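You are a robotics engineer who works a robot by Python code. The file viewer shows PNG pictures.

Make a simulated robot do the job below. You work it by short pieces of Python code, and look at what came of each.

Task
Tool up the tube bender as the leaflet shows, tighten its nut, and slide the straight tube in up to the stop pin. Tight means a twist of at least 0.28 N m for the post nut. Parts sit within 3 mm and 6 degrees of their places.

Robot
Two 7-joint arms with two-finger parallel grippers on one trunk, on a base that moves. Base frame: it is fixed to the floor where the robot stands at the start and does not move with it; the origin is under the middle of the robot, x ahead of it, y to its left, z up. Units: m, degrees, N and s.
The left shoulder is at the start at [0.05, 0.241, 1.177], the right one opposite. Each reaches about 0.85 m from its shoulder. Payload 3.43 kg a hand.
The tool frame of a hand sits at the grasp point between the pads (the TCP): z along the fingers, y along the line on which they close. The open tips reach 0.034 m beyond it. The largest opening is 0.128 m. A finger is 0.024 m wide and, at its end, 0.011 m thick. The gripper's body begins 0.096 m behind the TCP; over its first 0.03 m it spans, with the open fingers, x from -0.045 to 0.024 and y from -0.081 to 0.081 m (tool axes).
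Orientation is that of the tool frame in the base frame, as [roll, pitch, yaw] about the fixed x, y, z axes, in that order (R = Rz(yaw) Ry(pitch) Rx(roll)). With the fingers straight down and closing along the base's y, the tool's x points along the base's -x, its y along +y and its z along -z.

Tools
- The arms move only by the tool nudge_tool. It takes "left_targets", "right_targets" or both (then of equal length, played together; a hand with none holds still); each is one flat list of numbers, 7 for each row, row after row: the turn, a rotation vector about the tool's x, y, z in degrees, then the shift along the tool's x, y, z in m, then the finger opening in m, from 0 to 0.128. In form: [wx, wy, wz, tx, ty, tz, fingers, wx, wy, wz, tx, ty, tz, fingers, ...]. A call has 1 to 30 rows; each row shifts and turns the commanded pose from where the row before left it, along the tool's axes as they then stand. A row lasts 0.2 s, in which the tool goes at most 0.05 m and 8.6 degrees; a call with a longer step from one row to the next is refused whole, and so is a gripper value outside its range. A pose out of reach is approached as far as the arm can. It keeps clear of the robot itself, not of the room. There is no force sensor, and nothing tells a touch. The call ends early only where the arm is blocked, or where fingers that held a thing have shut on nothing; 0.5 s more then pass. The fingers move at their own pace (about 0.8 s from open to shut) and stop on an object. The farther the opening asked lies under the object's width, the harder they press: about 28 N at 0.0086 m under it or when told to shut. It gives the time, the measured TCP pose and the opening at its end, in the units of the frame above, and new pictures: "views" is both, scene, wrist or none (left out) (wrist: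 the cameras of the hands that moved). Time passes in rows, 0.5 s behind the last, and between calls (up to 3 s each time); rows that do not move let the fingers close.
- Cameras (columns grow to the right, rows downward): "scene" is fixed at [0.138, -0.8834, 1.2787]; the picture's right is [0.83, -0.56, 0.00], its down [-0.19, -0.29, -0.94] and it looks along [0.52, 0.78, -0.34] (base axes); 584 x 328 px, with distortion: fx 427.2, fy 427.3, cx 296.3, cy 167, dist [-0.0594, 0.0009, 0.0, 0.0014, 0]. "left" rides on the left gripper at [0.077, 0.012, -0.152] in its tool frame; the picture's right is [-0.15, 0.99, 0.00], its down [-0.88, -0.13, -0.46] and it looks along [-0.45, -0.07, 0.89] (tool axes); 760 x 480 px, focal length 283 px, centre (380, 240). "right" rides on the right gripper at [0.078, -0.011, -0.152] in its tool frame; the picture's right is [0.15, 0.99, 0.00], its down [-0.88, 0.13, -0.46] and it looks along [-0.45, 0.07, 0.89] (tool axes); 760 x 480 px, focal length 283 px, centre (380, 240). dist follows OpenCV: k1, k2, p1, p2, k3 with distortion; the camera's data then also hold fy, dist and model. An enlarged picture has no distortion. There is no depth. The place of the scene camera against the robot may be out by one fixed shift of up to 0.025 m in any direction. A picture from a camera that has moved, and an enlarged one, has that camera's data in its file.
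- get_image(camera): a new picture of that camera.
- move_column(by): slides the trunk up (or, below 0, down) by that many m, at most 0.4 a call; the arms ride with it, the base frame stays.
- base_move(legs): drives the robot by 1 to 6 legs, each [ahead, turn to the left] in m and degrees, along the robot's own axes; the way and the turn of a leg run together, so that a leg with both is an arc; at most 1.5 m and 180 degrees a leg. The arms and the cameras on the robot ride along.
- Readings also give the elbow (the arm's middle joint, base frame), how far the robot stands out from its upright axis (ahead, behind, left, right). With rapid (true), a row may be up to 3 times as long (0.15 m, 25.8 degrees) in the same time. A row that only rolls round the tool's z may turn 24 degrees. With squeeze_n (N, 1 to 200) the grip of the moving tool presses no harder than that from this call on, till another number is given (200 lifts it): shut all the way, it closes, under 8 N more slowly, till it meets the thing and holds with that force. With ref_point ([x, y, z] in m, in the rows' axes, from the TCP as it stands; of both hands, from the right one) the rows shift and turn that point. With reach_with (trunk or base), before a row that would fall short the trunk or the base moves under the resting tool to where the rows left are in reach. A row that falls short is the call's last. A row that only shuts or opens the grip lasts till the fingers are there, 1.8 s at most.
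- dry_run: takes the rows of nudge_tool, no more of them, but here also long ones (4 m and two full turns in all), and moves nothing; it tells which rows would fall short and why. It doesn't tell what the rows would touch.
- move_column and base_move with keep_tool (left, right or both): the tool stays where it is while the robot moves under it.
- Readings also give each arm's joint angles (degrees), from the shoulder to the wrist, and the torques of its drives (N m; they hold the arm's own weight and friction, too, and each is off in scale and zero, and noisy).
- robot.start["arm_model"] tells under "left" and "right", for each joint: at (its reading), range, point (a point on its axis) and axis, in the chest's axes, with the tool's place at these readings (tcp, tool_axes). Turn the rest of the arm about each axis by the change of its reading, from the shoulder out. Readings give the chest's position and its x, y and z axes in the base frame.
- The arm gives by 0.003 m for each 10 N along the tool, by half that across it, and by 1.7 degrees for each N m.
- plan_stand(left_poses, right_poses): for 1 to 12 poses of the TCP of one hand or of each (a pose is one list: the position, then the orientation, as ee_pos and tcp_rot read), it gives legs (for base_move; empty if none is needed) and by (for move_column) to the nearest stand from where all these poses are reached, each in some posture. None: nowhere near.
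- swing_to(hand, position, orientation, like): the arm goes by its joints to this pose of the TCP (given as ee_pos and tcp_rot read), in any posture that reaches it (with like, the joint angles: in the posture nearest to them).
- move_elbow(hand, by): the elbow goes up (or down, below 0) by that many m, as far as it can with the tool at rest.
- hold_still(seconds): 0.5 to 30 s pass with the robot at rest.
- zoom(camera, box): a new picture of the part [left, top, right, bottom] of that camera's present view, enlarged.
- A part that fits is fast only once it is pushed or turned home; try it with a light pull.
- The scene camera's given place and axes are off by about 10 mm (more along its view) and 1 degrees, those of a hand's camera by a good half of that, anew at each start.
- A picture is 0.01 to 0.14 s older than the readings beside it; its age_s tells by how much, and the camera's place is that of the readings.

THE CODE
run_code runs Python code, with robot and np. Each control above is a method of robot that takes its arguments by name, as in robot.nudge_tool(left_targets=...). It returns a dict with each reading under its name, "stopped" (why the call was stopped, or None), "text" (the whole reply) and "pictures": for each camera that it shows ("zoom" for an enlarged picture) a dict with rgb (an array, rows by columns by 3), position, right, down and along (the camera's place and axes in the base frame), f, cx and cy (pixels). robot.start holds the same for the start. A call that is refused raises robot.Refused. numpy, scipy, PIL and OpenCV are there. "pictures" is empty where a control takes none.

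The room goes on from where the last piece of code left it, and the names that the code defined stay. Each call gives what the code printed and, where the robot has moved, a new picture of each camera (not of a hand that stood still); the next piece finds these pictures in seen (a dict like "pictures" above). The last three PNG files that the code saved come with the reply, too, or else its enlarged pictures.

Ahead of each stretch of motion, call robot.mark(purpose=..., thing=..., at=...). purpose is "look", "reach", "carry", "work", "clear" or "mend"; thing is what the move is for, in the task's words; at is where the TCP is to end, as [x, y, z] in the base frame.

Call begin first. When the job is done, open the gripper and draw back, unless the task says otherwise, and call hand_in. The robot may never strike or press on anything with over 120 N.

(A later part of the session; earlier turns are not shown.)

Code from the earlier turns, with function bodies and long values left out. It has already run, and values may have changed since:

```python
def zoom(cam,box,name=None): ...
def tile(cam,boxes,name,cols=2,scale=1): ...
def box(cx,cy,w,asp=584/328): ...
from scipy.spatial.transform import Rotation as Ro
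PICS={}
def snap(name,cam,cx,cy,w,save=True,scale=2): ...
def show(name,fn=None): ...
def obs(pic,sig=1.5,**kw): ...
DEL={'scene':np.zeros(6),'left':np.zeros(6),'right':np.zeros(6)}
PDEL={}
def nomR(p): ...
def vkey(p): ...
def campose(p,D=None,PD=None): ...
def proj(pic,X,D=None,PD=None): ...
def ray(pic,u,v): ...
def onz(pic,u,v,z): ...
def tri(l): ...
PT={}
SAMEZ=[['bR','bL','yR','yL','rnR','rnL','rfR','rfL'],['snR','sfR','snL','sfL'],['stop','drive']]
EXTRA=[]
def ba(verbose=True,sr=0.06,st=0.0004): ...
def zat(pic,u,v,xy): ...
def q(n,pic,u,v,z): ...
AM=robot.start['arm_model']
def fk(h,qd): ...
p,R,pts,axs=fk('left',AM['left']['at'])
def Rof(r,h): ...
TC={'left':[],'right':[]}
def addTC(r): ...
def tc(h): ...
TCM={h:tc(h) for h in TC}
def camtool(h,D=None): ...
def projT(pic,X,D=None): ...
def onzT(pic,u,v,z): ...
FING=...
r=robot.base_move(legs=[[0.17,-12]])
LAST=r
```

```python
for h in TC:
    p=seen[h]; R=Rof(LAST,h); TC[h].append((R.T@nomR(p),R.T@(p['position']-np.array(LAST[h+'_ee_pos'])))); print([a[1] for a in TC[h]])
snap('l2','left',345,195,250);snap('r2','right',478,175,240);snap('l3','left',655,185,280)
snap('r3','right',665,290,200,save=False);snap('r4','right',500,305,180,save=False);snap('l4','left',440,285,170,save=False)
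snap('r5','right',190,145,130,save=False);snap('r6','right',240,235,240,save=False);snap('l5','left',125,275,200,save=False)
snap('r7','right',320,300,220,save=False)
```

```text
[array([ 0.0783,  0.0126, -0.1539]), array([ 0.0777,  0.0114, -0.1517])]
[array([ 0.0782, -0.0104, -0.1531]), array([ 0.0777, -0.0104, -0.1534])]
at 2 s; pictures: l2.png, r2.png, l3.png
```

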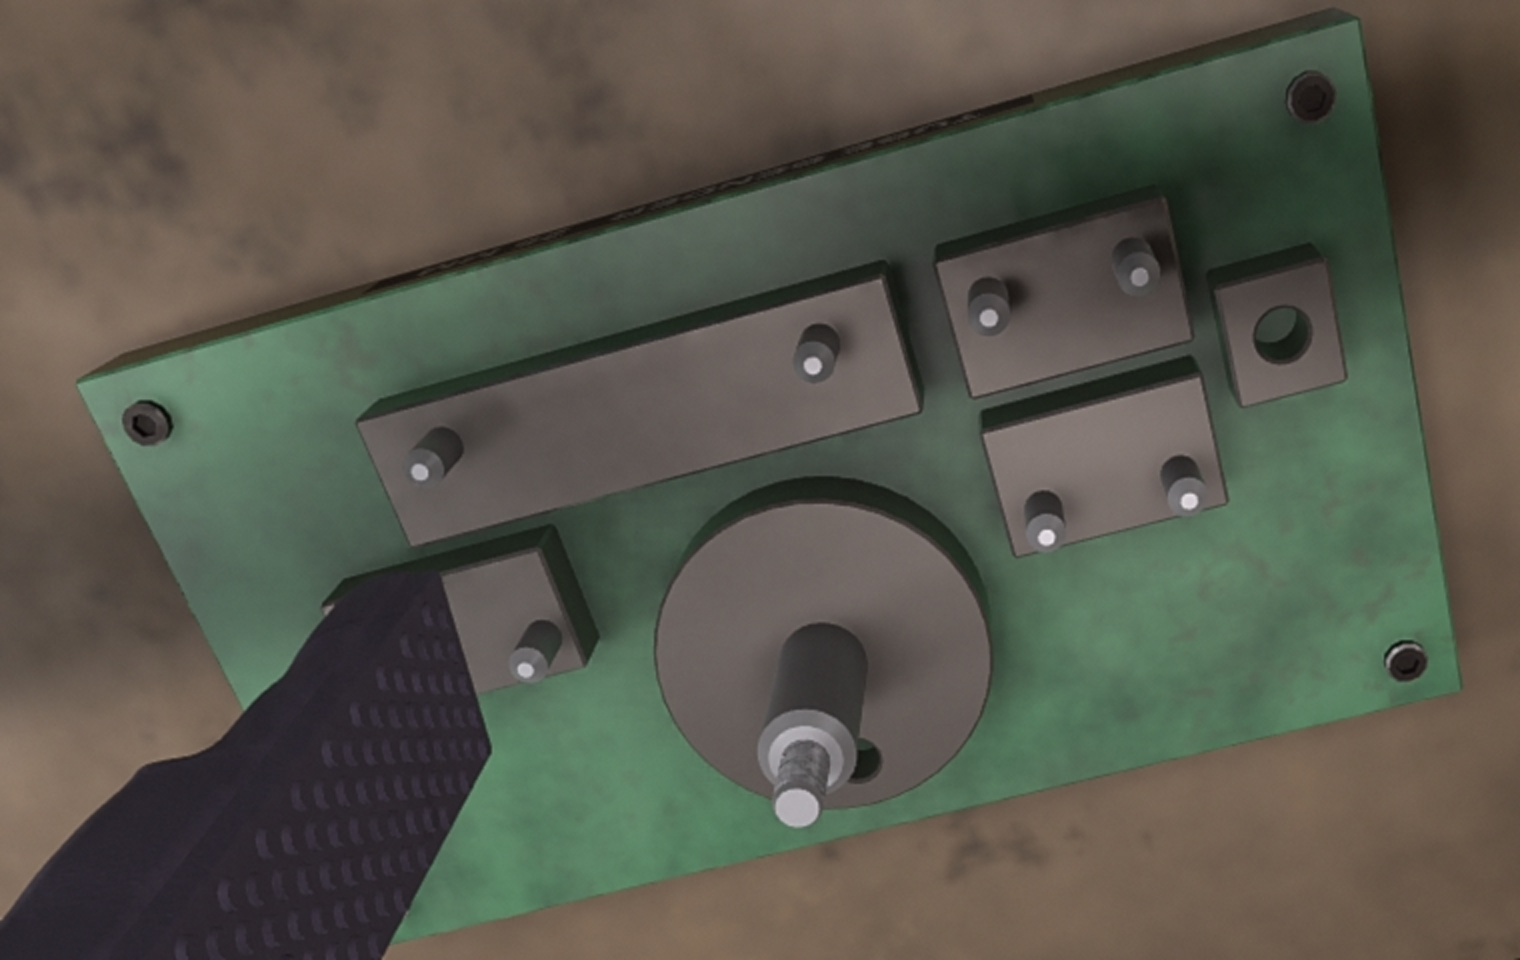

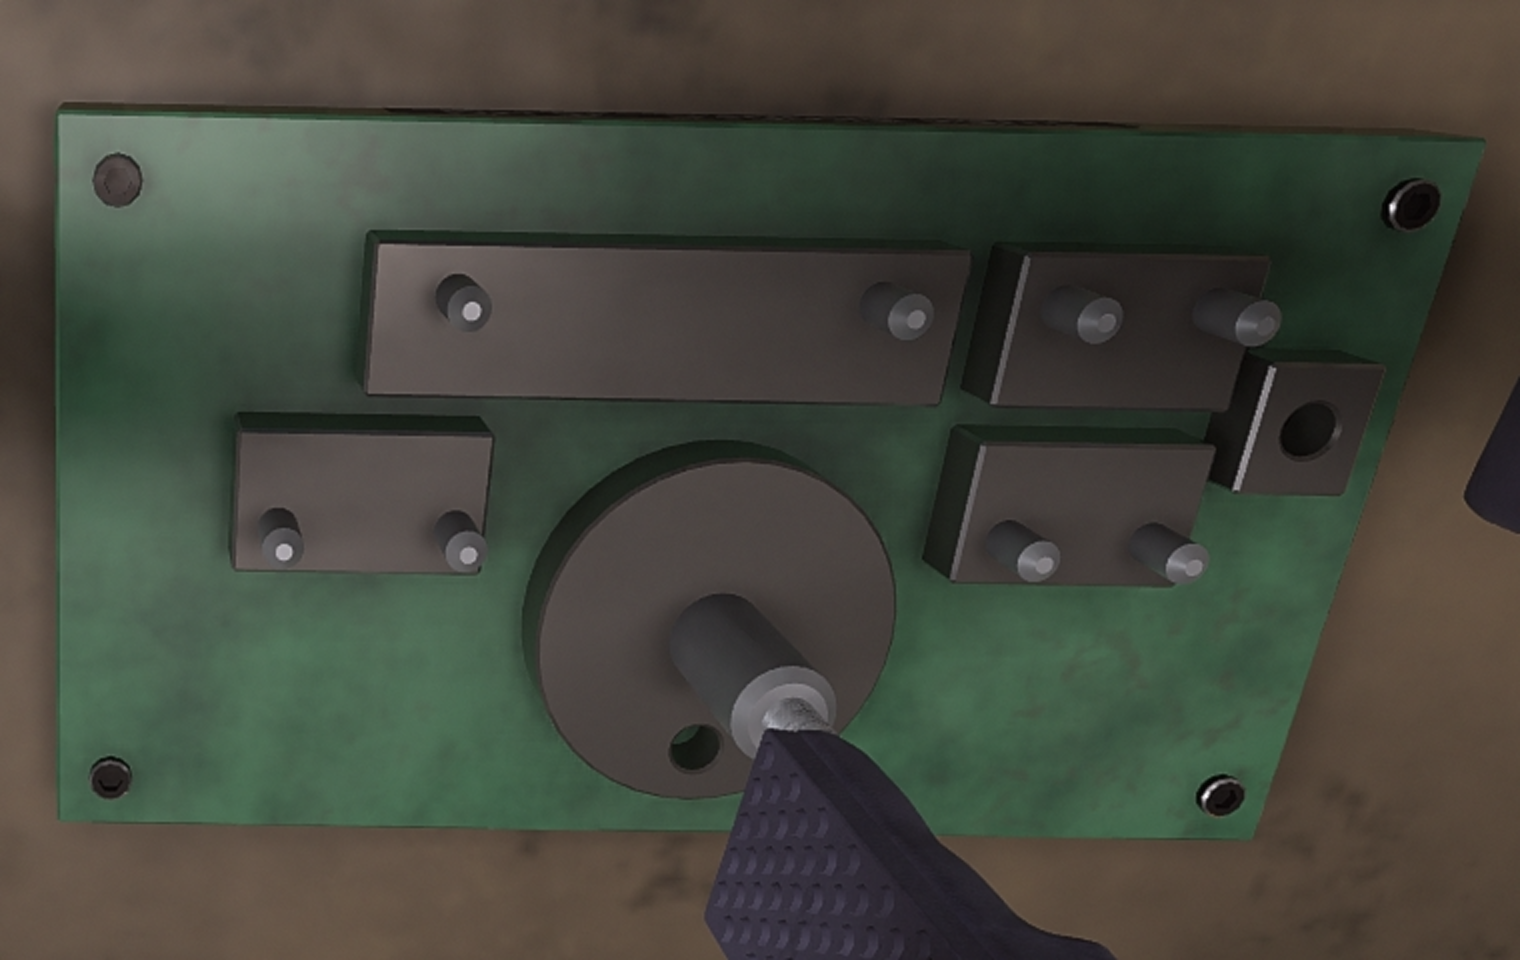

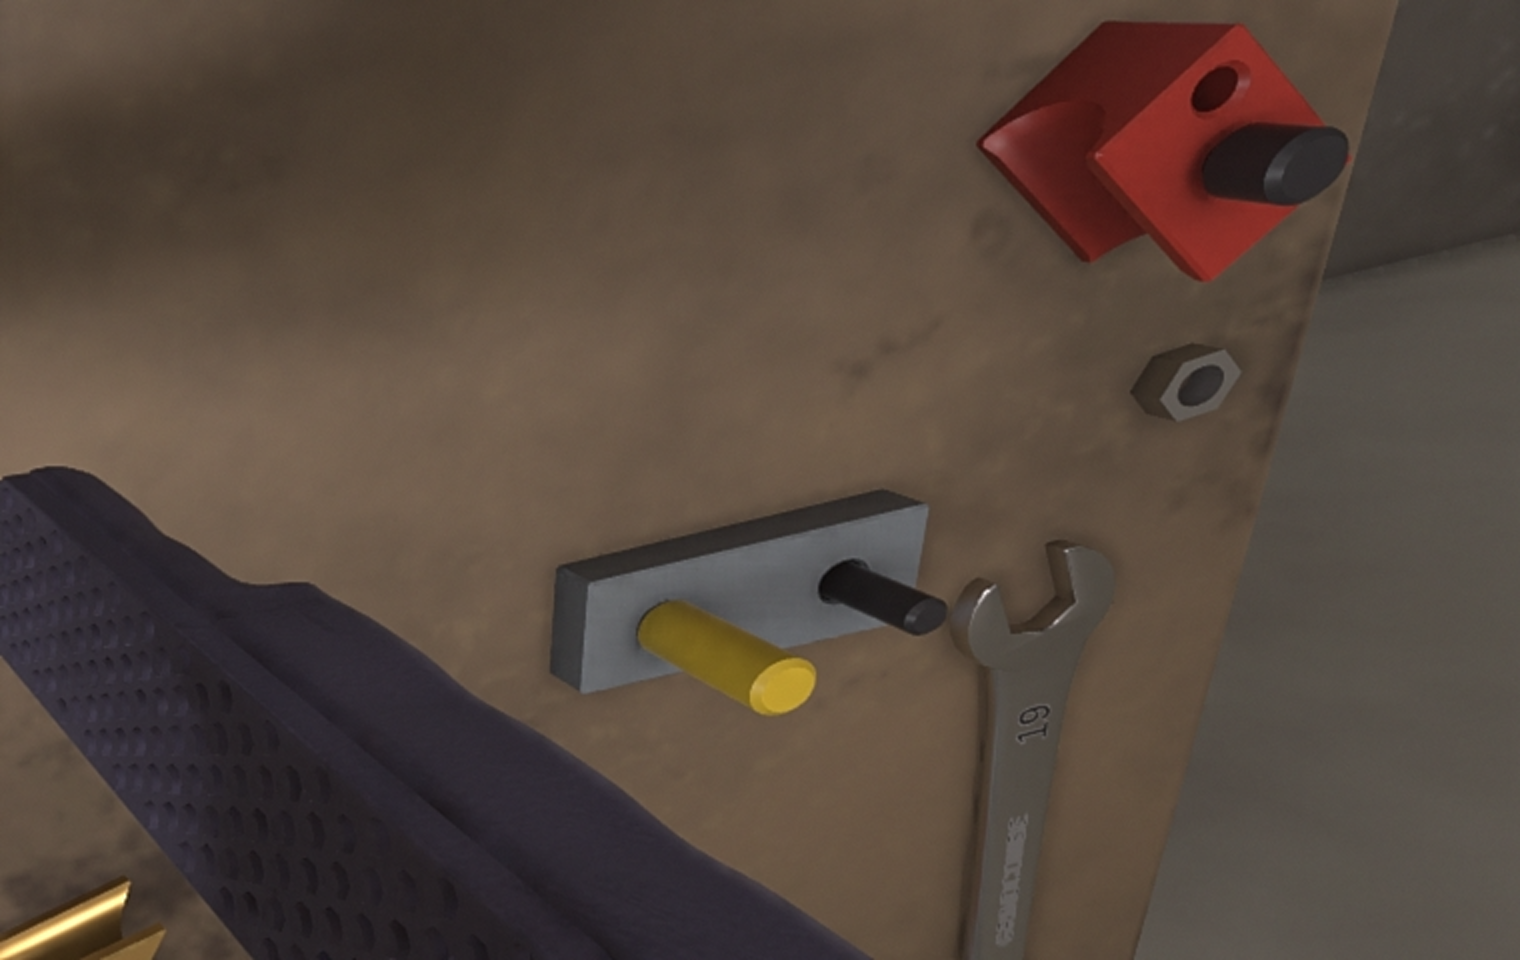

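```python
show('r3');show('r4');show('l4')
```

```text
at 2 s; pictures: r3.png, r4.png, l4.png
```

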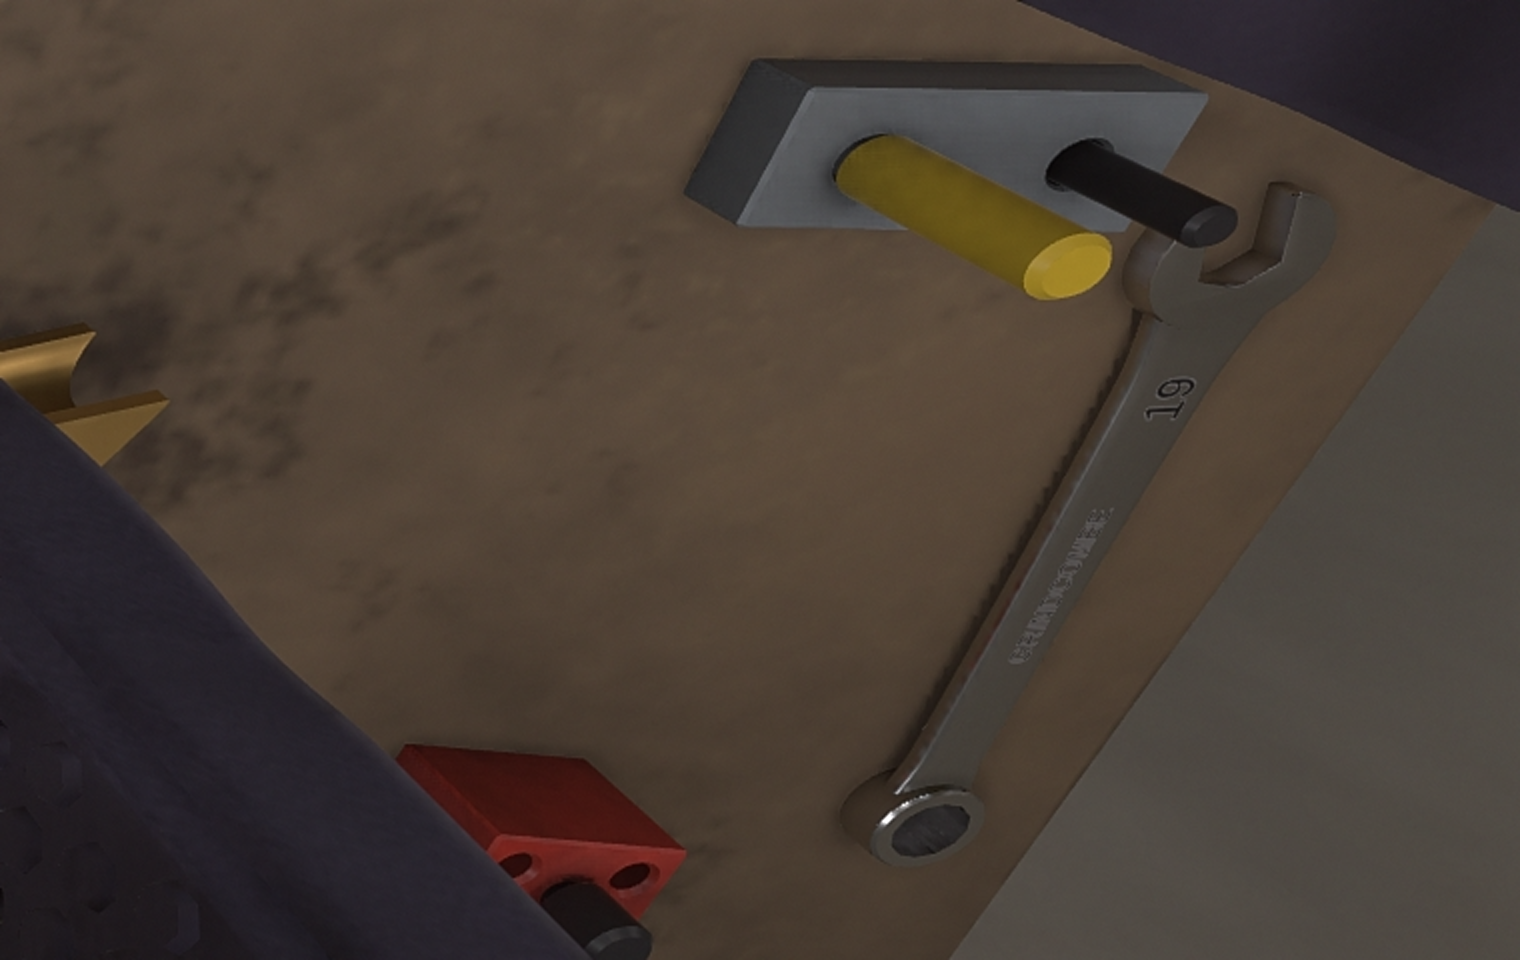

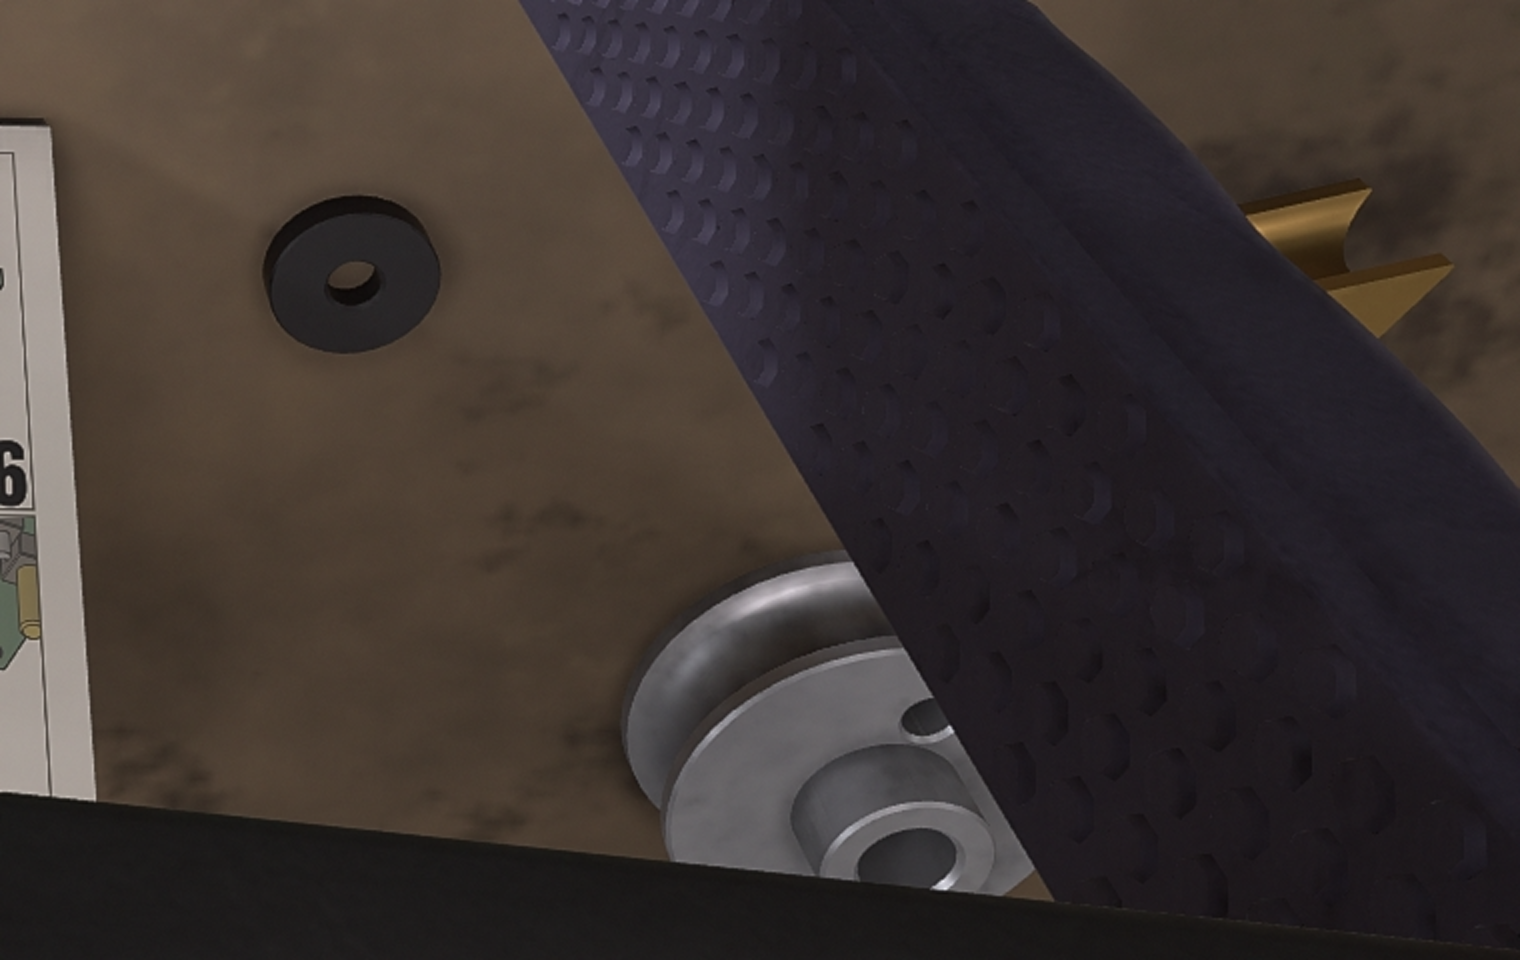

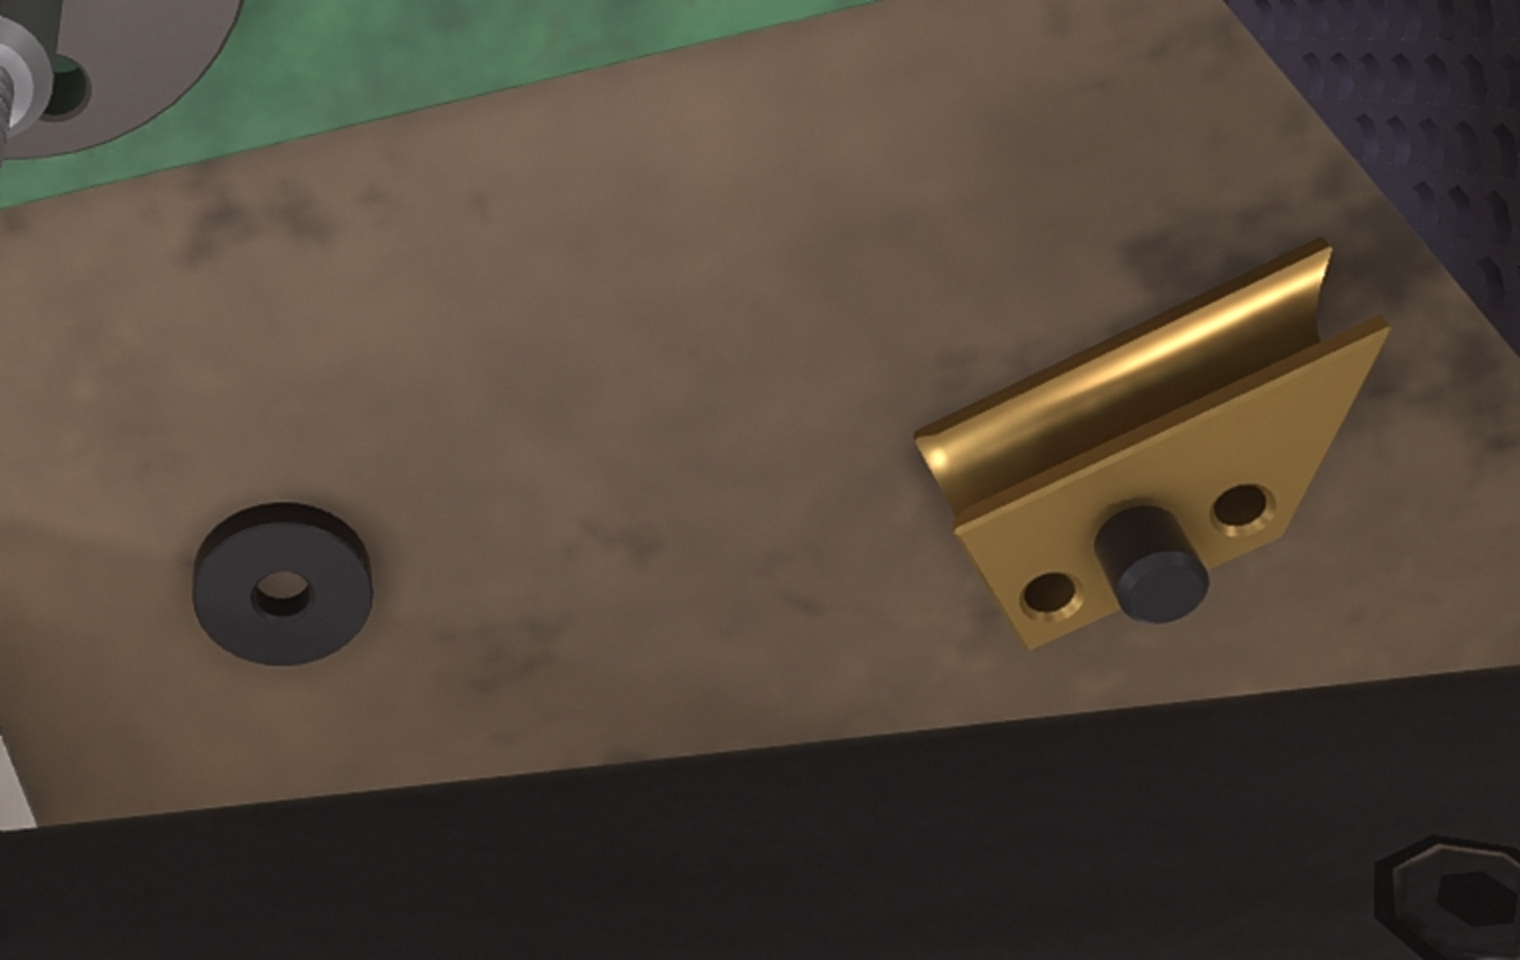

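```python
show('r5');show('r6');show('l5')
```

```text
at 2 s; pictures: r5.png, r6.png, l5.png
```

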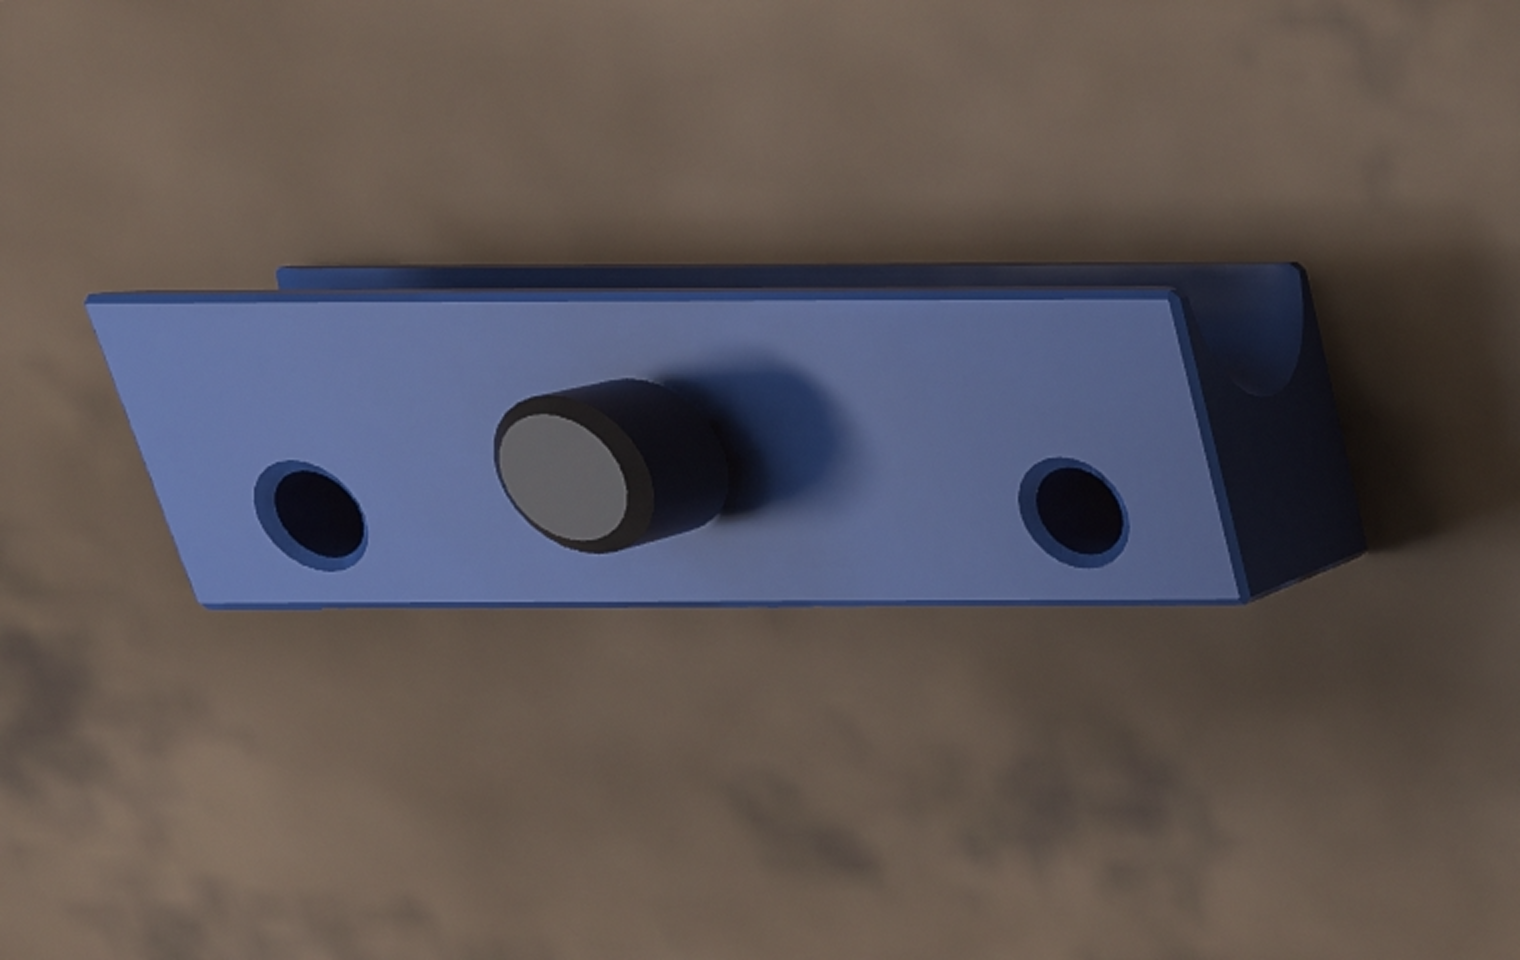

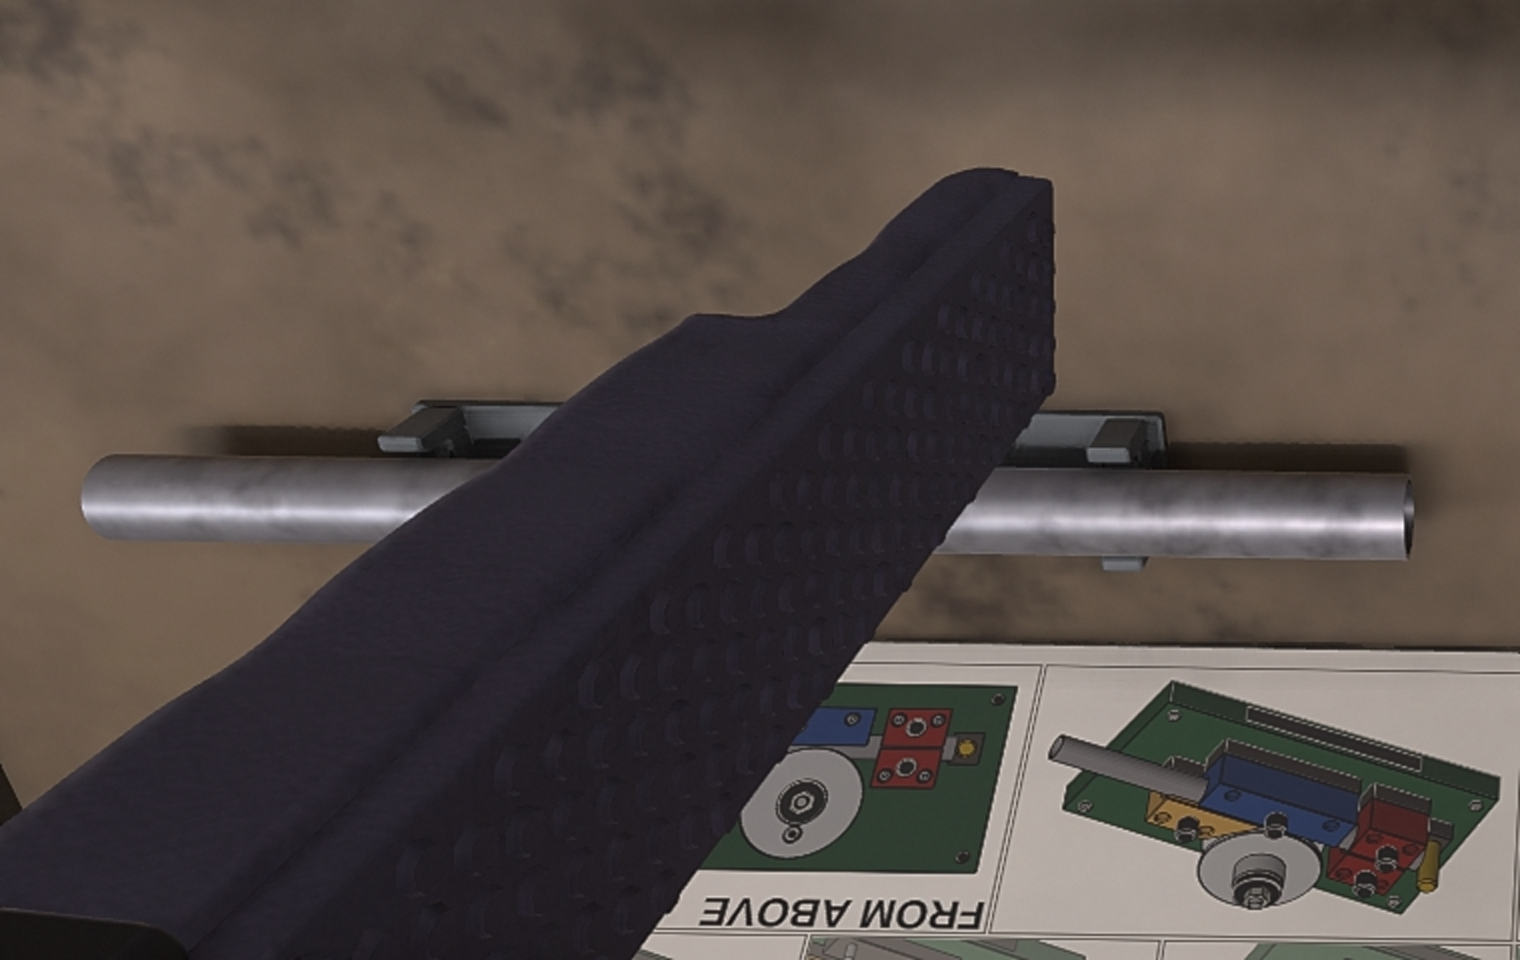

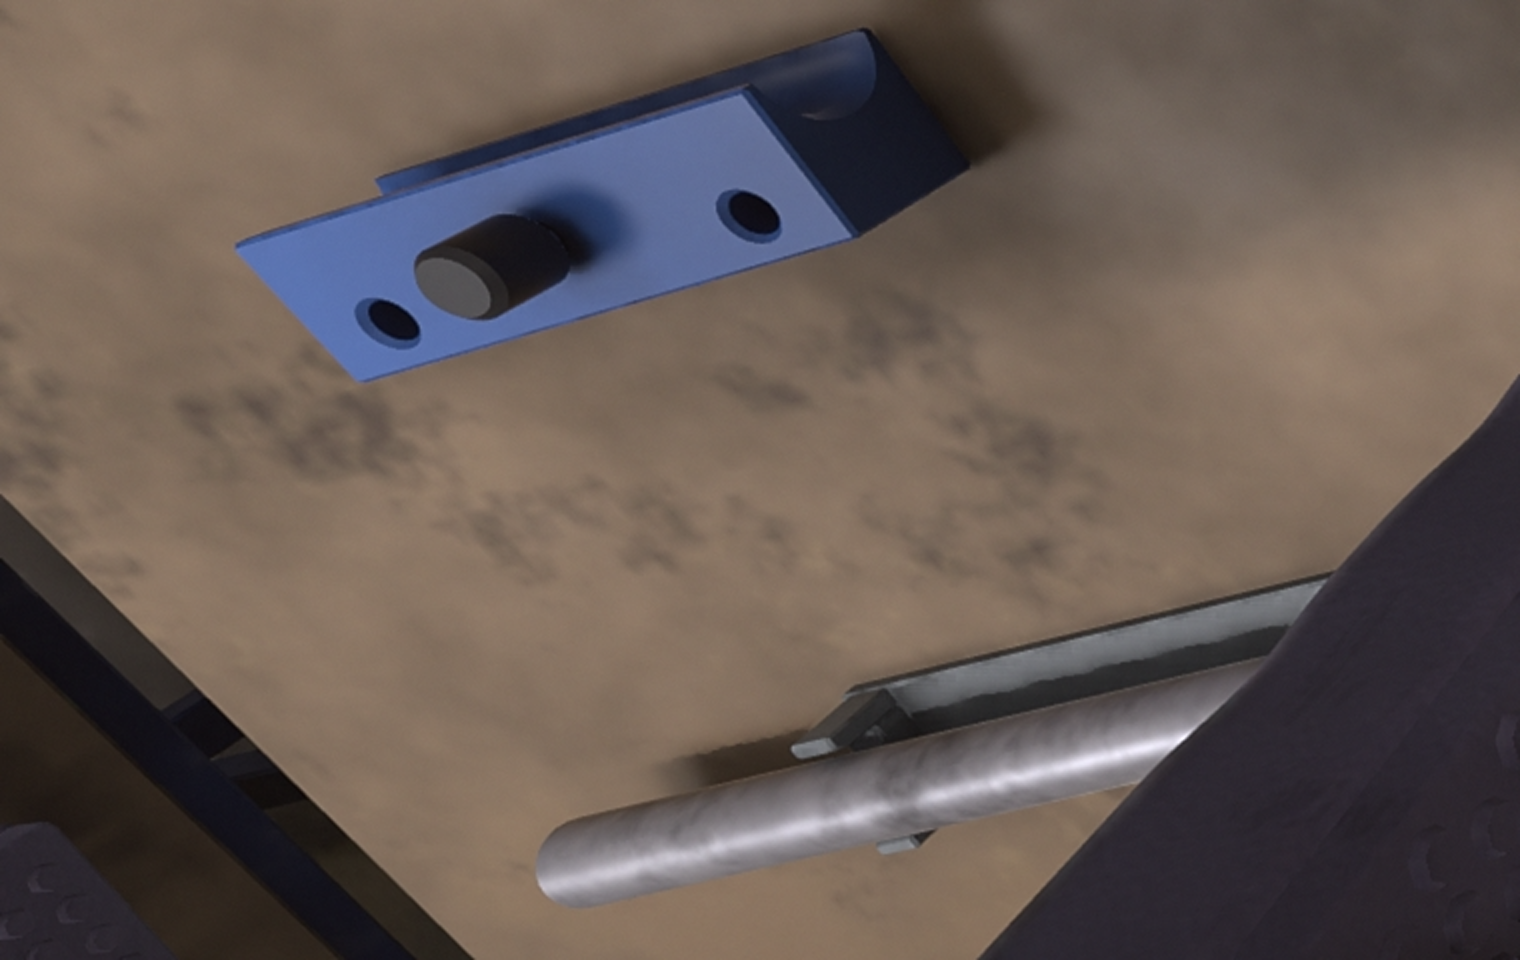

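```python
obs('l2',bR=(420,471),bL=(813,365.5),yL=(525.5,669.5),rnR=(988.5,318),rnL=(1139.5,276.5),rfR=(1046.5,537),rfL=(1189,500.5),stop=(1283,335),post=(797,807),snR=(145,425),snL=(1311.5,98),sfL=(1407.5,663.5))
obs('r2',bR=(471,311),bL=(916,319),yR=(284,551.5),yL=(469.5,555),rnR=(1107,322),rnL=(1265,324),rfR=(1044,564.5),rfL=(1194,567),stop=(1311,431),drive=(694.5,748.5),snR=(118,181),snL=(1414,205),sfR=(110.5,780),sfL=(1223,797))
obs('l3',2,ypin=(787,688),bpin=(928,616),nut=(1201,385),k1=(1315,165),r1a=(1221,86),hA=(587,582),hB=(927,506),hC=(581,692),ytip=(165,930))
obs('r3',2,ypin=(1075,269),bpin=(1213,229),hA=(812,89),hB=(1207,94),hC=(738,225),ytip=(169,400),r2a=(520,866),r2b=(635,878),ring=(928,829))
obs('r4',2,wash=(355,282),fhole=(929,720),ftop=(908,863))
obs('l4',2,wash=(282,593),ya=(1051,597),yb=(1243,510),ky=(1165,591),ytip=(1391,327))
obs('r5',2,ba_=(311,516),bb=(1074,513),kb=(563,477))
obs('l5',2,ba_=(388,323),bb=(749,216),kb=(454,287))
obs('s1',2,ypin=(800,213),bpin=(745,243),nut=(546,312),k1=(308,211),r1a=(252,293),hA=(775,420),hB=(668,340),hC=(902,399),post=(971,396))
obs('s2',2,wash=(822,614),fhole=(893,295),ftop=(993,218),ya=(599,329),ky=(524,248),ytip=(328,295),r2a=(581,112),r2b=(543,90),k2=(583,37),ring=(422,94))
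obs('s3',2,ba_=(387,509),bb=(219,345),kb=(274,366))
for h,t in(('left',[0.0774,0.012,-0.1523]),('right',[0.078,-0.0107,-0.1524])): TCM[h]=(tc(h)[0],np.array(t))
def fing(D,PD,P):
    Q=[]
    for pic,u,v,sx,sy in FING:
        p=PICS[pic]; R,c=camtool(p['cam'],D); d=R@np.array([(u/2-p['cx'])/p['f'],(v/2-p['cy'])/p['f'],1]); X=c+d*(0.034-c[2])/d[2]
        Q.append([X[0]*sx,X[1]*sy])
    Q=np.array(Q); m=Q.mean(0)
    return np.concatenate([((Q-m)/0.0002).ravel(),[(m[0]-0.012)/0.0004,(m[1]-0.0645)/0.001]])
EXTRA[:]=[fing]
SAMEZ.append(['ba_','bb','ya','yb','ytip','r1a','r2a','r2b']);SAMEZ.append(['kb','ky','k1','k2']);SAMEZ.append(['hA','hB','hC'])
ba()
for f in FING: print(f,onzT(*f[:3],0.034))
for v in PDEL.values(): print(np.degrees(v[:3]),v[3:]*1000)
```

```text
scene [1.18 0.92 0.46] [-9.8  9.3  3.3] sd [0.05 0.07 0.07] [1.5 1.9 2.9]
left [-0.14  0.53 -0.3 ] [-6.9  3.1  1.8] sd [0.11 0.08 0.06] [0.3 0.5 2.2]
right [-0.18 -0.05  0.16] [-2.4 -0.1  7.1] sd [0.11 0.08 0.06] [0.3 0.4 2.2]
bL [0.4611 0.0536 0.9335] [1.  0.4 2. ]
bR [ 0.4528 -0.0459  0.9335] [1.  0.4 2. ]
ba_ [ 0.4299 -0.4682  0.8999] [1.1 1.3 2.1]
bb [ 0.4361 -0.3686  0.8999] [1.1 1.1 2.1]
bpin [0.6798 0.477  0.9117] [1.6 1.8 2.3]
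drive [0.5724 0.0189 0.9114] [1.2 0.6 2.1]
fhole [0.8567 0.1554 0.9001] [2.1 1.2 2.3]
ftop [0.8849 0.1455 0.9207] [2.2 1.2 2.3]
hA [0.6541 0.4025 0.8792] [1.5 1.4 2.2]
hB [0.6626 0.501  0.8792] [1.5 1.7 2.2]
hC [0.6928 0.3996 0.8792] [1.5 1.4 2.2]
k1 [0.5733 0.5518 0.9217] [1.4 1.8 2.1]
k2 [0.9072 0.4109 0.9217] [2.8 3.5 2.1]
kb [ 0.425  -0.4179  0.9217] [1.1 1.2 2.1]
ky [0.7549 0.1936 0.9217] [1.6 0.9 2.1]
nut [0.655  0.5824 0.8716] [1.7 2.4 2.4]
post [0.5414 0.0218 0.9926] [1.  0.4 2. ]
r1a [0.5535 0.5478 0.8999] [1.3 1.8 2.1]
r2a [0.8965 0.3965 0.8999] [2.1 1.7 2.1]
r2b [0.9031 0.4314 0.8999] [2.2 1.8 2.1]
rfL [0.5235 0.1274 0.9335] [1.  0.5 2. ]
rfR [0.5204 0.0915 0.9335] [1.  0.5 2. ]
ring [0.9185 0.5445 0.8737] [2.8 3.1 2.6]
rnL [0.4677 0.1321 0.9335] [1.  0.5 2. ]
rnR [0.4648 0.0963 0.9335] [1.  0.4 2. ]
sfL [0.6043 0.1715 0.8952] [1.2 0.7 2.1]
sfR [ 0.5779 -0.1364  0.8952] [1.2 0.6 2.1]
snL [0.4502 0.1845 0.8952] [1.  0.6 2.1]
snR [ 0.4242 -0.1233  0.8952] [1.  0.5 2.1]
stop [0.4983 0.1617 0.9114] [1.  0.5 2.1]
wash [0.7319 0.0101 0.8711] [1.5 0.7 2.2]
yL [ 0.5089 -0.0456  0.9335] [1.  0.5 2. ]
yR [ 0.5051 -0.0893  0.9335] [1.  0.5 2. ]
ya [0.7677 0.1739 0.8999] [1.6 0.9 2.1]
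yb [0.7589 0.2169 0.8999] [1.7 0.9 2.1]
ypin [0.675  0.4231 0.9321] [1.5 1.6 2.2]
ytip [0.7228 0.2527 0.8999] [1.5 1.  2.1]
cost 21.436045589585685 321 max view dev 0.04077192213329931 0.00021252969231260203
('lf1', 848, 178, 1, -1) [ 0.0118 -0.065   0.034 ]
('lf1', 952, 537, -1, -1) [-0.0119 -0.0652  0.034 ]
('lf2', 583, 233, 1, 1) [0.0118 0.0651 0.034 ]
('lf2', 573, 617, -1, 1) [-0.0117  0.0651  0.034 ]
('rf1', 894, 210, 1, -1) [ 0.0118 -0.0652  0.034 ]
('rf1', 899, 605, -1, -1) [-0.0118 -0.065   0.034 ]
('rf2', 686, 229, 1, 1) [0.0118 0.0651 0.034 ]
('rf2', 568, 590, -1, 1) [-0.0118  0.0651  0.034 ]
[ 0.0023 -0.0121  0.0408] [ 0.0717  0.1178 -0.0854]
[0.0393 0.0009 0.0283] [-0.0094  0.2125  0.0081]
[-0.0053  0.0102 -0.0268] [-0.1036 -0.1436  0.1278]
[-0.0394  0.0023 -0.0154] [ 0.0446 -0.1881 -0.0447]
at 2 s; pictures: none, as the robot has not moved
```

```python
from scipy.spatial.transform import Slerp
ZT=0.863; BY=-4.82
def Rz(a): return Ro.from_euler('z',a,degrees=True).as_matrix()
def RD(psi,tilt=0):  # fingers down, yaw psi; tilt>0: fingers lean away from the camera side
    return Rz(psi)@Ro.from_euler('y',-tilt,degrees=True).as_matrix()@np.diag([-1.,1,-1])
def psi_of(R): return np.degrees(np.arctan2(-R[0,1],R[1,1]))
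def pose(h):
    p=robot.get_image(camera=h)['pictures'][h]; Rc=nomR(p); R=Rc@TCM[h][0].T
    return p['position']-R@TCM[h][1],R
GAP={'left':0.128,'right':0.128}; CMD={}; LOG=[]
def dense(p0,R0,g0,wps,blend):
    P=[np.array(p0,float)]+[np.array(w[0],float) for w in wps]; Rs=[R0]; G=[g0]
    for w in wps:
        Rs.append(w[1] if len(w)>1 and w[1] is not None else Rs[-1]); G.append(w[2] if len(w)>2 else G[-1])
    n=len(wps); s=np.linspace(0,n,200*n+1); P=np.array(P)
    X=np.stack([np.interp(s,range(n+1),P[:,k]) for k in range(3)],1)
    for i in range(1,n):
        L0=np.linalg.norm(P[i]-P[i-1]);L1=np.linalg.norm(P[i+1]-P[i])
        if min(L0,L1)<1e-4: continue
        a=min(blend/L0,0.5);b=min(blend/L1,0.5); A=P[i]+a*(P[i-1]-P[i]);B=P[i]+b*(P[i+1]-P[i])
        if a+b==0: continue
        m=(s>=i-a)&(s<=i+b); t=np.interp(s[m],[i-a,i,i+b],[0,.5,1])[:,None]
        X[m]=(1-t)**2*A+2*t*(1-t)*P[i]+t*t*B
    return X,Slerp(range(n+1),Ro.from_matrix(Rs))(s),np.interp(s,range(n+1),G)
def plan(h,wps,v=0.045,w=8.0,blend=0.03,start=None,N=None,ease=True):
    p0,R0=start or pose(h)
    X,Rr,G=dense(p0,R0,GAP[h],wps,blend)
    c=np.concatenate([[0],np.cumsum(np.maximum(np.maximum(np.linalg.norm(np.diff(X,axis=0),axis=1)/v,np.degrees((Rr[:-1].inv()*Rr[1:]).magnitude())/w),1e-9))])
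    def prof(n):
        a=np.ones(n)
        if ease and n>=3: a[0]=0.5;a[-1]=0.35
        if ease and n>=5: a[-2]=0.75
        return a
    n=N or 1
    while prof(n).sum()<c[-1]: n+=1
    u=np.cumsum(prof(n))/prof(n).sum()*c[-1]; u[-1]=c[-1]; u=np.minimum(u,c[-1])
    Xs=np.stack([np.interp(u,c,X[:,k]) for k in range(3)],1); Rs=Slerp(c,Rr)(u).as_matrix(); Gs=np.interp(u,c,G)
    return torows(p0,R0,Xs,Rs,Gs)
def torows(p0,R0,Xs,Rs,Gs):
    rows=[];p,R=p0,R0
    for x,r,g in zip(Xs,Rs,Gs):
        rows.append(list(Ro.from_matrix(R.T@r).as_rotvec(degrees=True))+list(R.T@(x-p))+[float(np.clip(g,0,0.128))]); p,R=x,r
    return {'rows':np.array(rows),'end':(np.array(p),R),'X':Xs,'R':Rs}
def report(r,h):
    p,R=pose(h)
    e='' if h not in CMD else 'err mm %s deg %s'%(((p-CMD[h][0])*1000).round(2),Ro.from_matrix(R@CMD[h][1].T).as_rotvec(degrees=True).round(2))
    print(h,'t',r['time_s'],'pos',p,'psi %.2f'%psi_of(R),e,'| read',r[h+'_ee_pos'],'gap',r[h+'_finger_gap'],'\n   q',r[h+'_joint angles'],'tq',r[h+'_joint torques'],'elb',r[h+'_elbow'],'chest',r['chest position'])
def run(quiet=False,**kw):
    global LAST
    pl={h:kw.pop(h) for h in('left','right') if h in kw}
    n=len(next(iter(pl.values()))['rows'])
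    for i in range(0,n,30):
        r=robot.nudge_tool(**{h+'_targets':[float(x) for x in pl[h]['rows'][i:i+30].ravel()] for h in pl},**kw); LAST=r; LOG.append(r)
        if r['stopped']: print('STOPPED',r['text']); break
    for h in pl:
        CMD[h]=pl[h]['end']; GAP[h]=pl[h]['rows'][-1,6]
        p=robot.get_image(camera=h)['pictures'][h]; R=Rof(r,h); TC[h].append((R.T@nomR(p),R.T@(p['position']-np.array(r[h+'_ee_pos']))))
        if not quiet: report(r,h)
    if r['stopped']: raise RuntimeError(r['stopped'])
    return r
def dry(**pl): print(robot.dry_run(**{h+'_targets':[float(x) for x in pl[h]['rows'][:30].ravel()] for h in pl})['text'],[len(p['rows']) for p in pl.values()])
yp=PT['ypin']
L=plan('left',[([yp[0]-0.02,yp[1]-0.03,1.05],RD(-5),0.045),([yp[0],yp[1],0.985],RD(-5),0.045)],blend=0.08)
Rr=plan('right',[([0.45,-0.29,1.2],RD(-12),0.045)],N=len(L['rows']))
dry(left=L,right=Rr)
robot.mark(purpose='reach',thing='stop pin',at=[float(yp[0]),float(yp[1]),0.94])
r=run(left=L,right=Rr); print(r['text'])
snap('l6','left',400,230,253)
```

```text
every row is in reach [12, 12]
left t 4.9 pos [0.6756 0.4233 0.9857] psi -5.09 err mm [0.56 0.15 0.74] deg [-0.03 -0.03 -0.09] | read [0.6766, 0.4241, 0.9852] gap 0.044 
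   q [95.8, 83.4, -88.5, 88.7, -89.4, 97.2, -167.6] tq [7.67, -1.18, 5.96, -0.16, 0.0, 0.07, 0.05] elb [0.387, 0.4948, 1.1824] chest [0.1678, -0.0182, 1.1771]
right t 4.9 pos [ 0.4503 -0.2929  1.1985] psi -11.93 err mm [ 0.33 -2.91 -1.51] deg [ 0.13 -0.    0.07] | read [0.4516, -0.2919, 1.1997] gap 0.0451 
   q [132.2, 48.8, -89.9, 109.4, -51.6, 109.2, -112.8] tq [7.95, -2.45, 5.0, -3.95, 0.0, 0.13, 0.04] elb [0.2797, -0.5112, 1.3205] chest [0.1678, -0.0182, 1.1771]
time_s: 4.9
left_ee_pos: [0.6766, 0.4241, 0.9852]
left_tcp_rot: [-179.8, 0.1, 174.8]
left_finger_gap: 0.044
left_joint angles: [95.8, 83.4, -88.5, 88.7, -89.4, 97.2, -167.6]
left_joint torques: [7.67, -1.18, 5.96, -0.16, 0.0, 0.07, 0.05]
left_elbow: [0.387, 0.4948, 1.1824]
right_ee_pos: [0.4516, -0.2919, 1.1997]
right_tcp_rot: [179.9, 0.1, 168.2]
right_finger_gap: 0.0451
right_joint angles: [132.2, 48.8, -89.9, 109.4, -51.6, 109.2, -112.8]
right_joint torques: [7.95, -2.45, 5.0, -3.95, 0.0, 0.13, 0.04]
right_elbow: [0.2797, -0.5112, 1.3205]
left joints allow a turn about the tool's z of: [0.0, -340.0]
right joints allow a turn about the tool's z of: [300.0, -60.0]
trunk travel left (down, up): [-0.348, 0.053]
robot x, y, heading: [0.1713, -0.02, -12.3]
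stands out: [0.45, 0.28, 0.606, 0.521]
chest position: [0.1678, -0.0182, 1.1771]
chest axes: [[0.9777, -0.2099, 0.0], [0.2099, 0.9777, 0.0], [0.0, 0.0, 1.0]]
at 5 s; pictures: scene, right, left, l6.png
```

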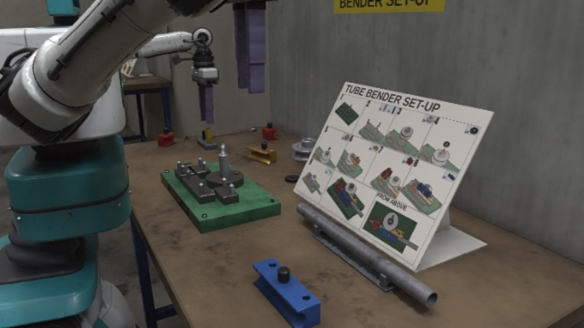

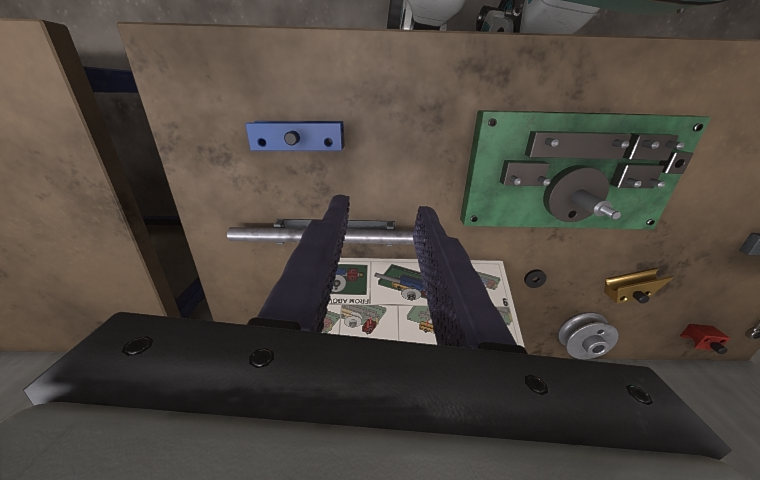

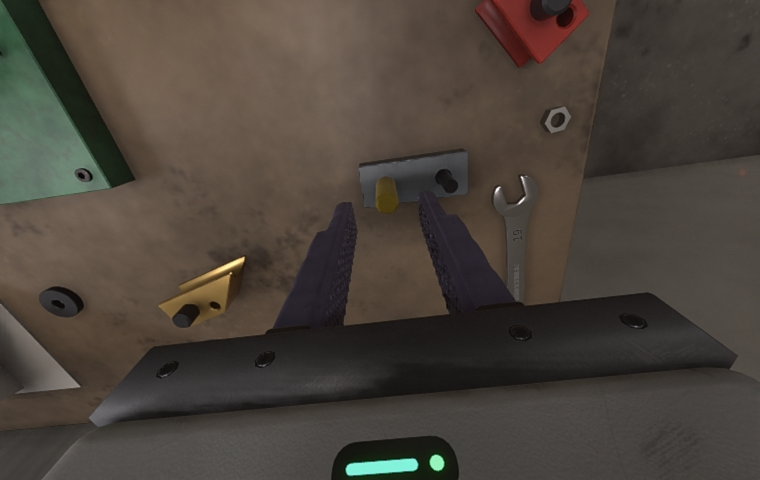

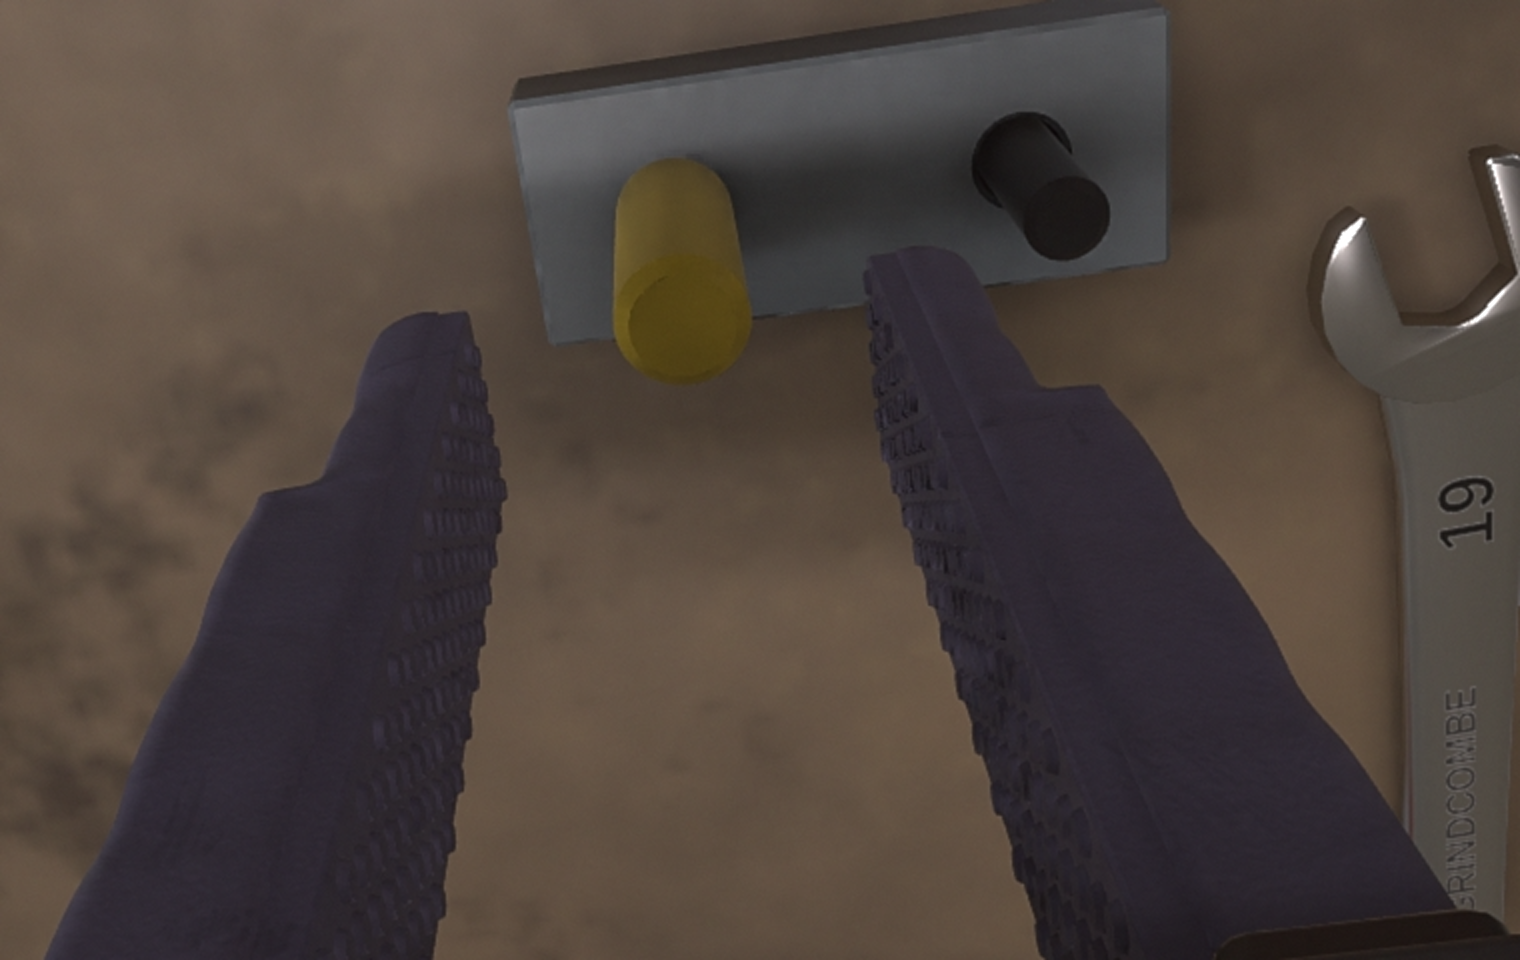

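```python
snap('r8','right',587,170,260);snap('r9','right',625,315,220);snap('l7','left',145,250,270)
snap('l8','left',545,75,240,save=False);snap('r10','right',297,140,130,save=False);snap('s5','scene',207,130,97.4,save=False)
```

```text
at 5 s; pictures: r8.png, r9.png, l7.png
```

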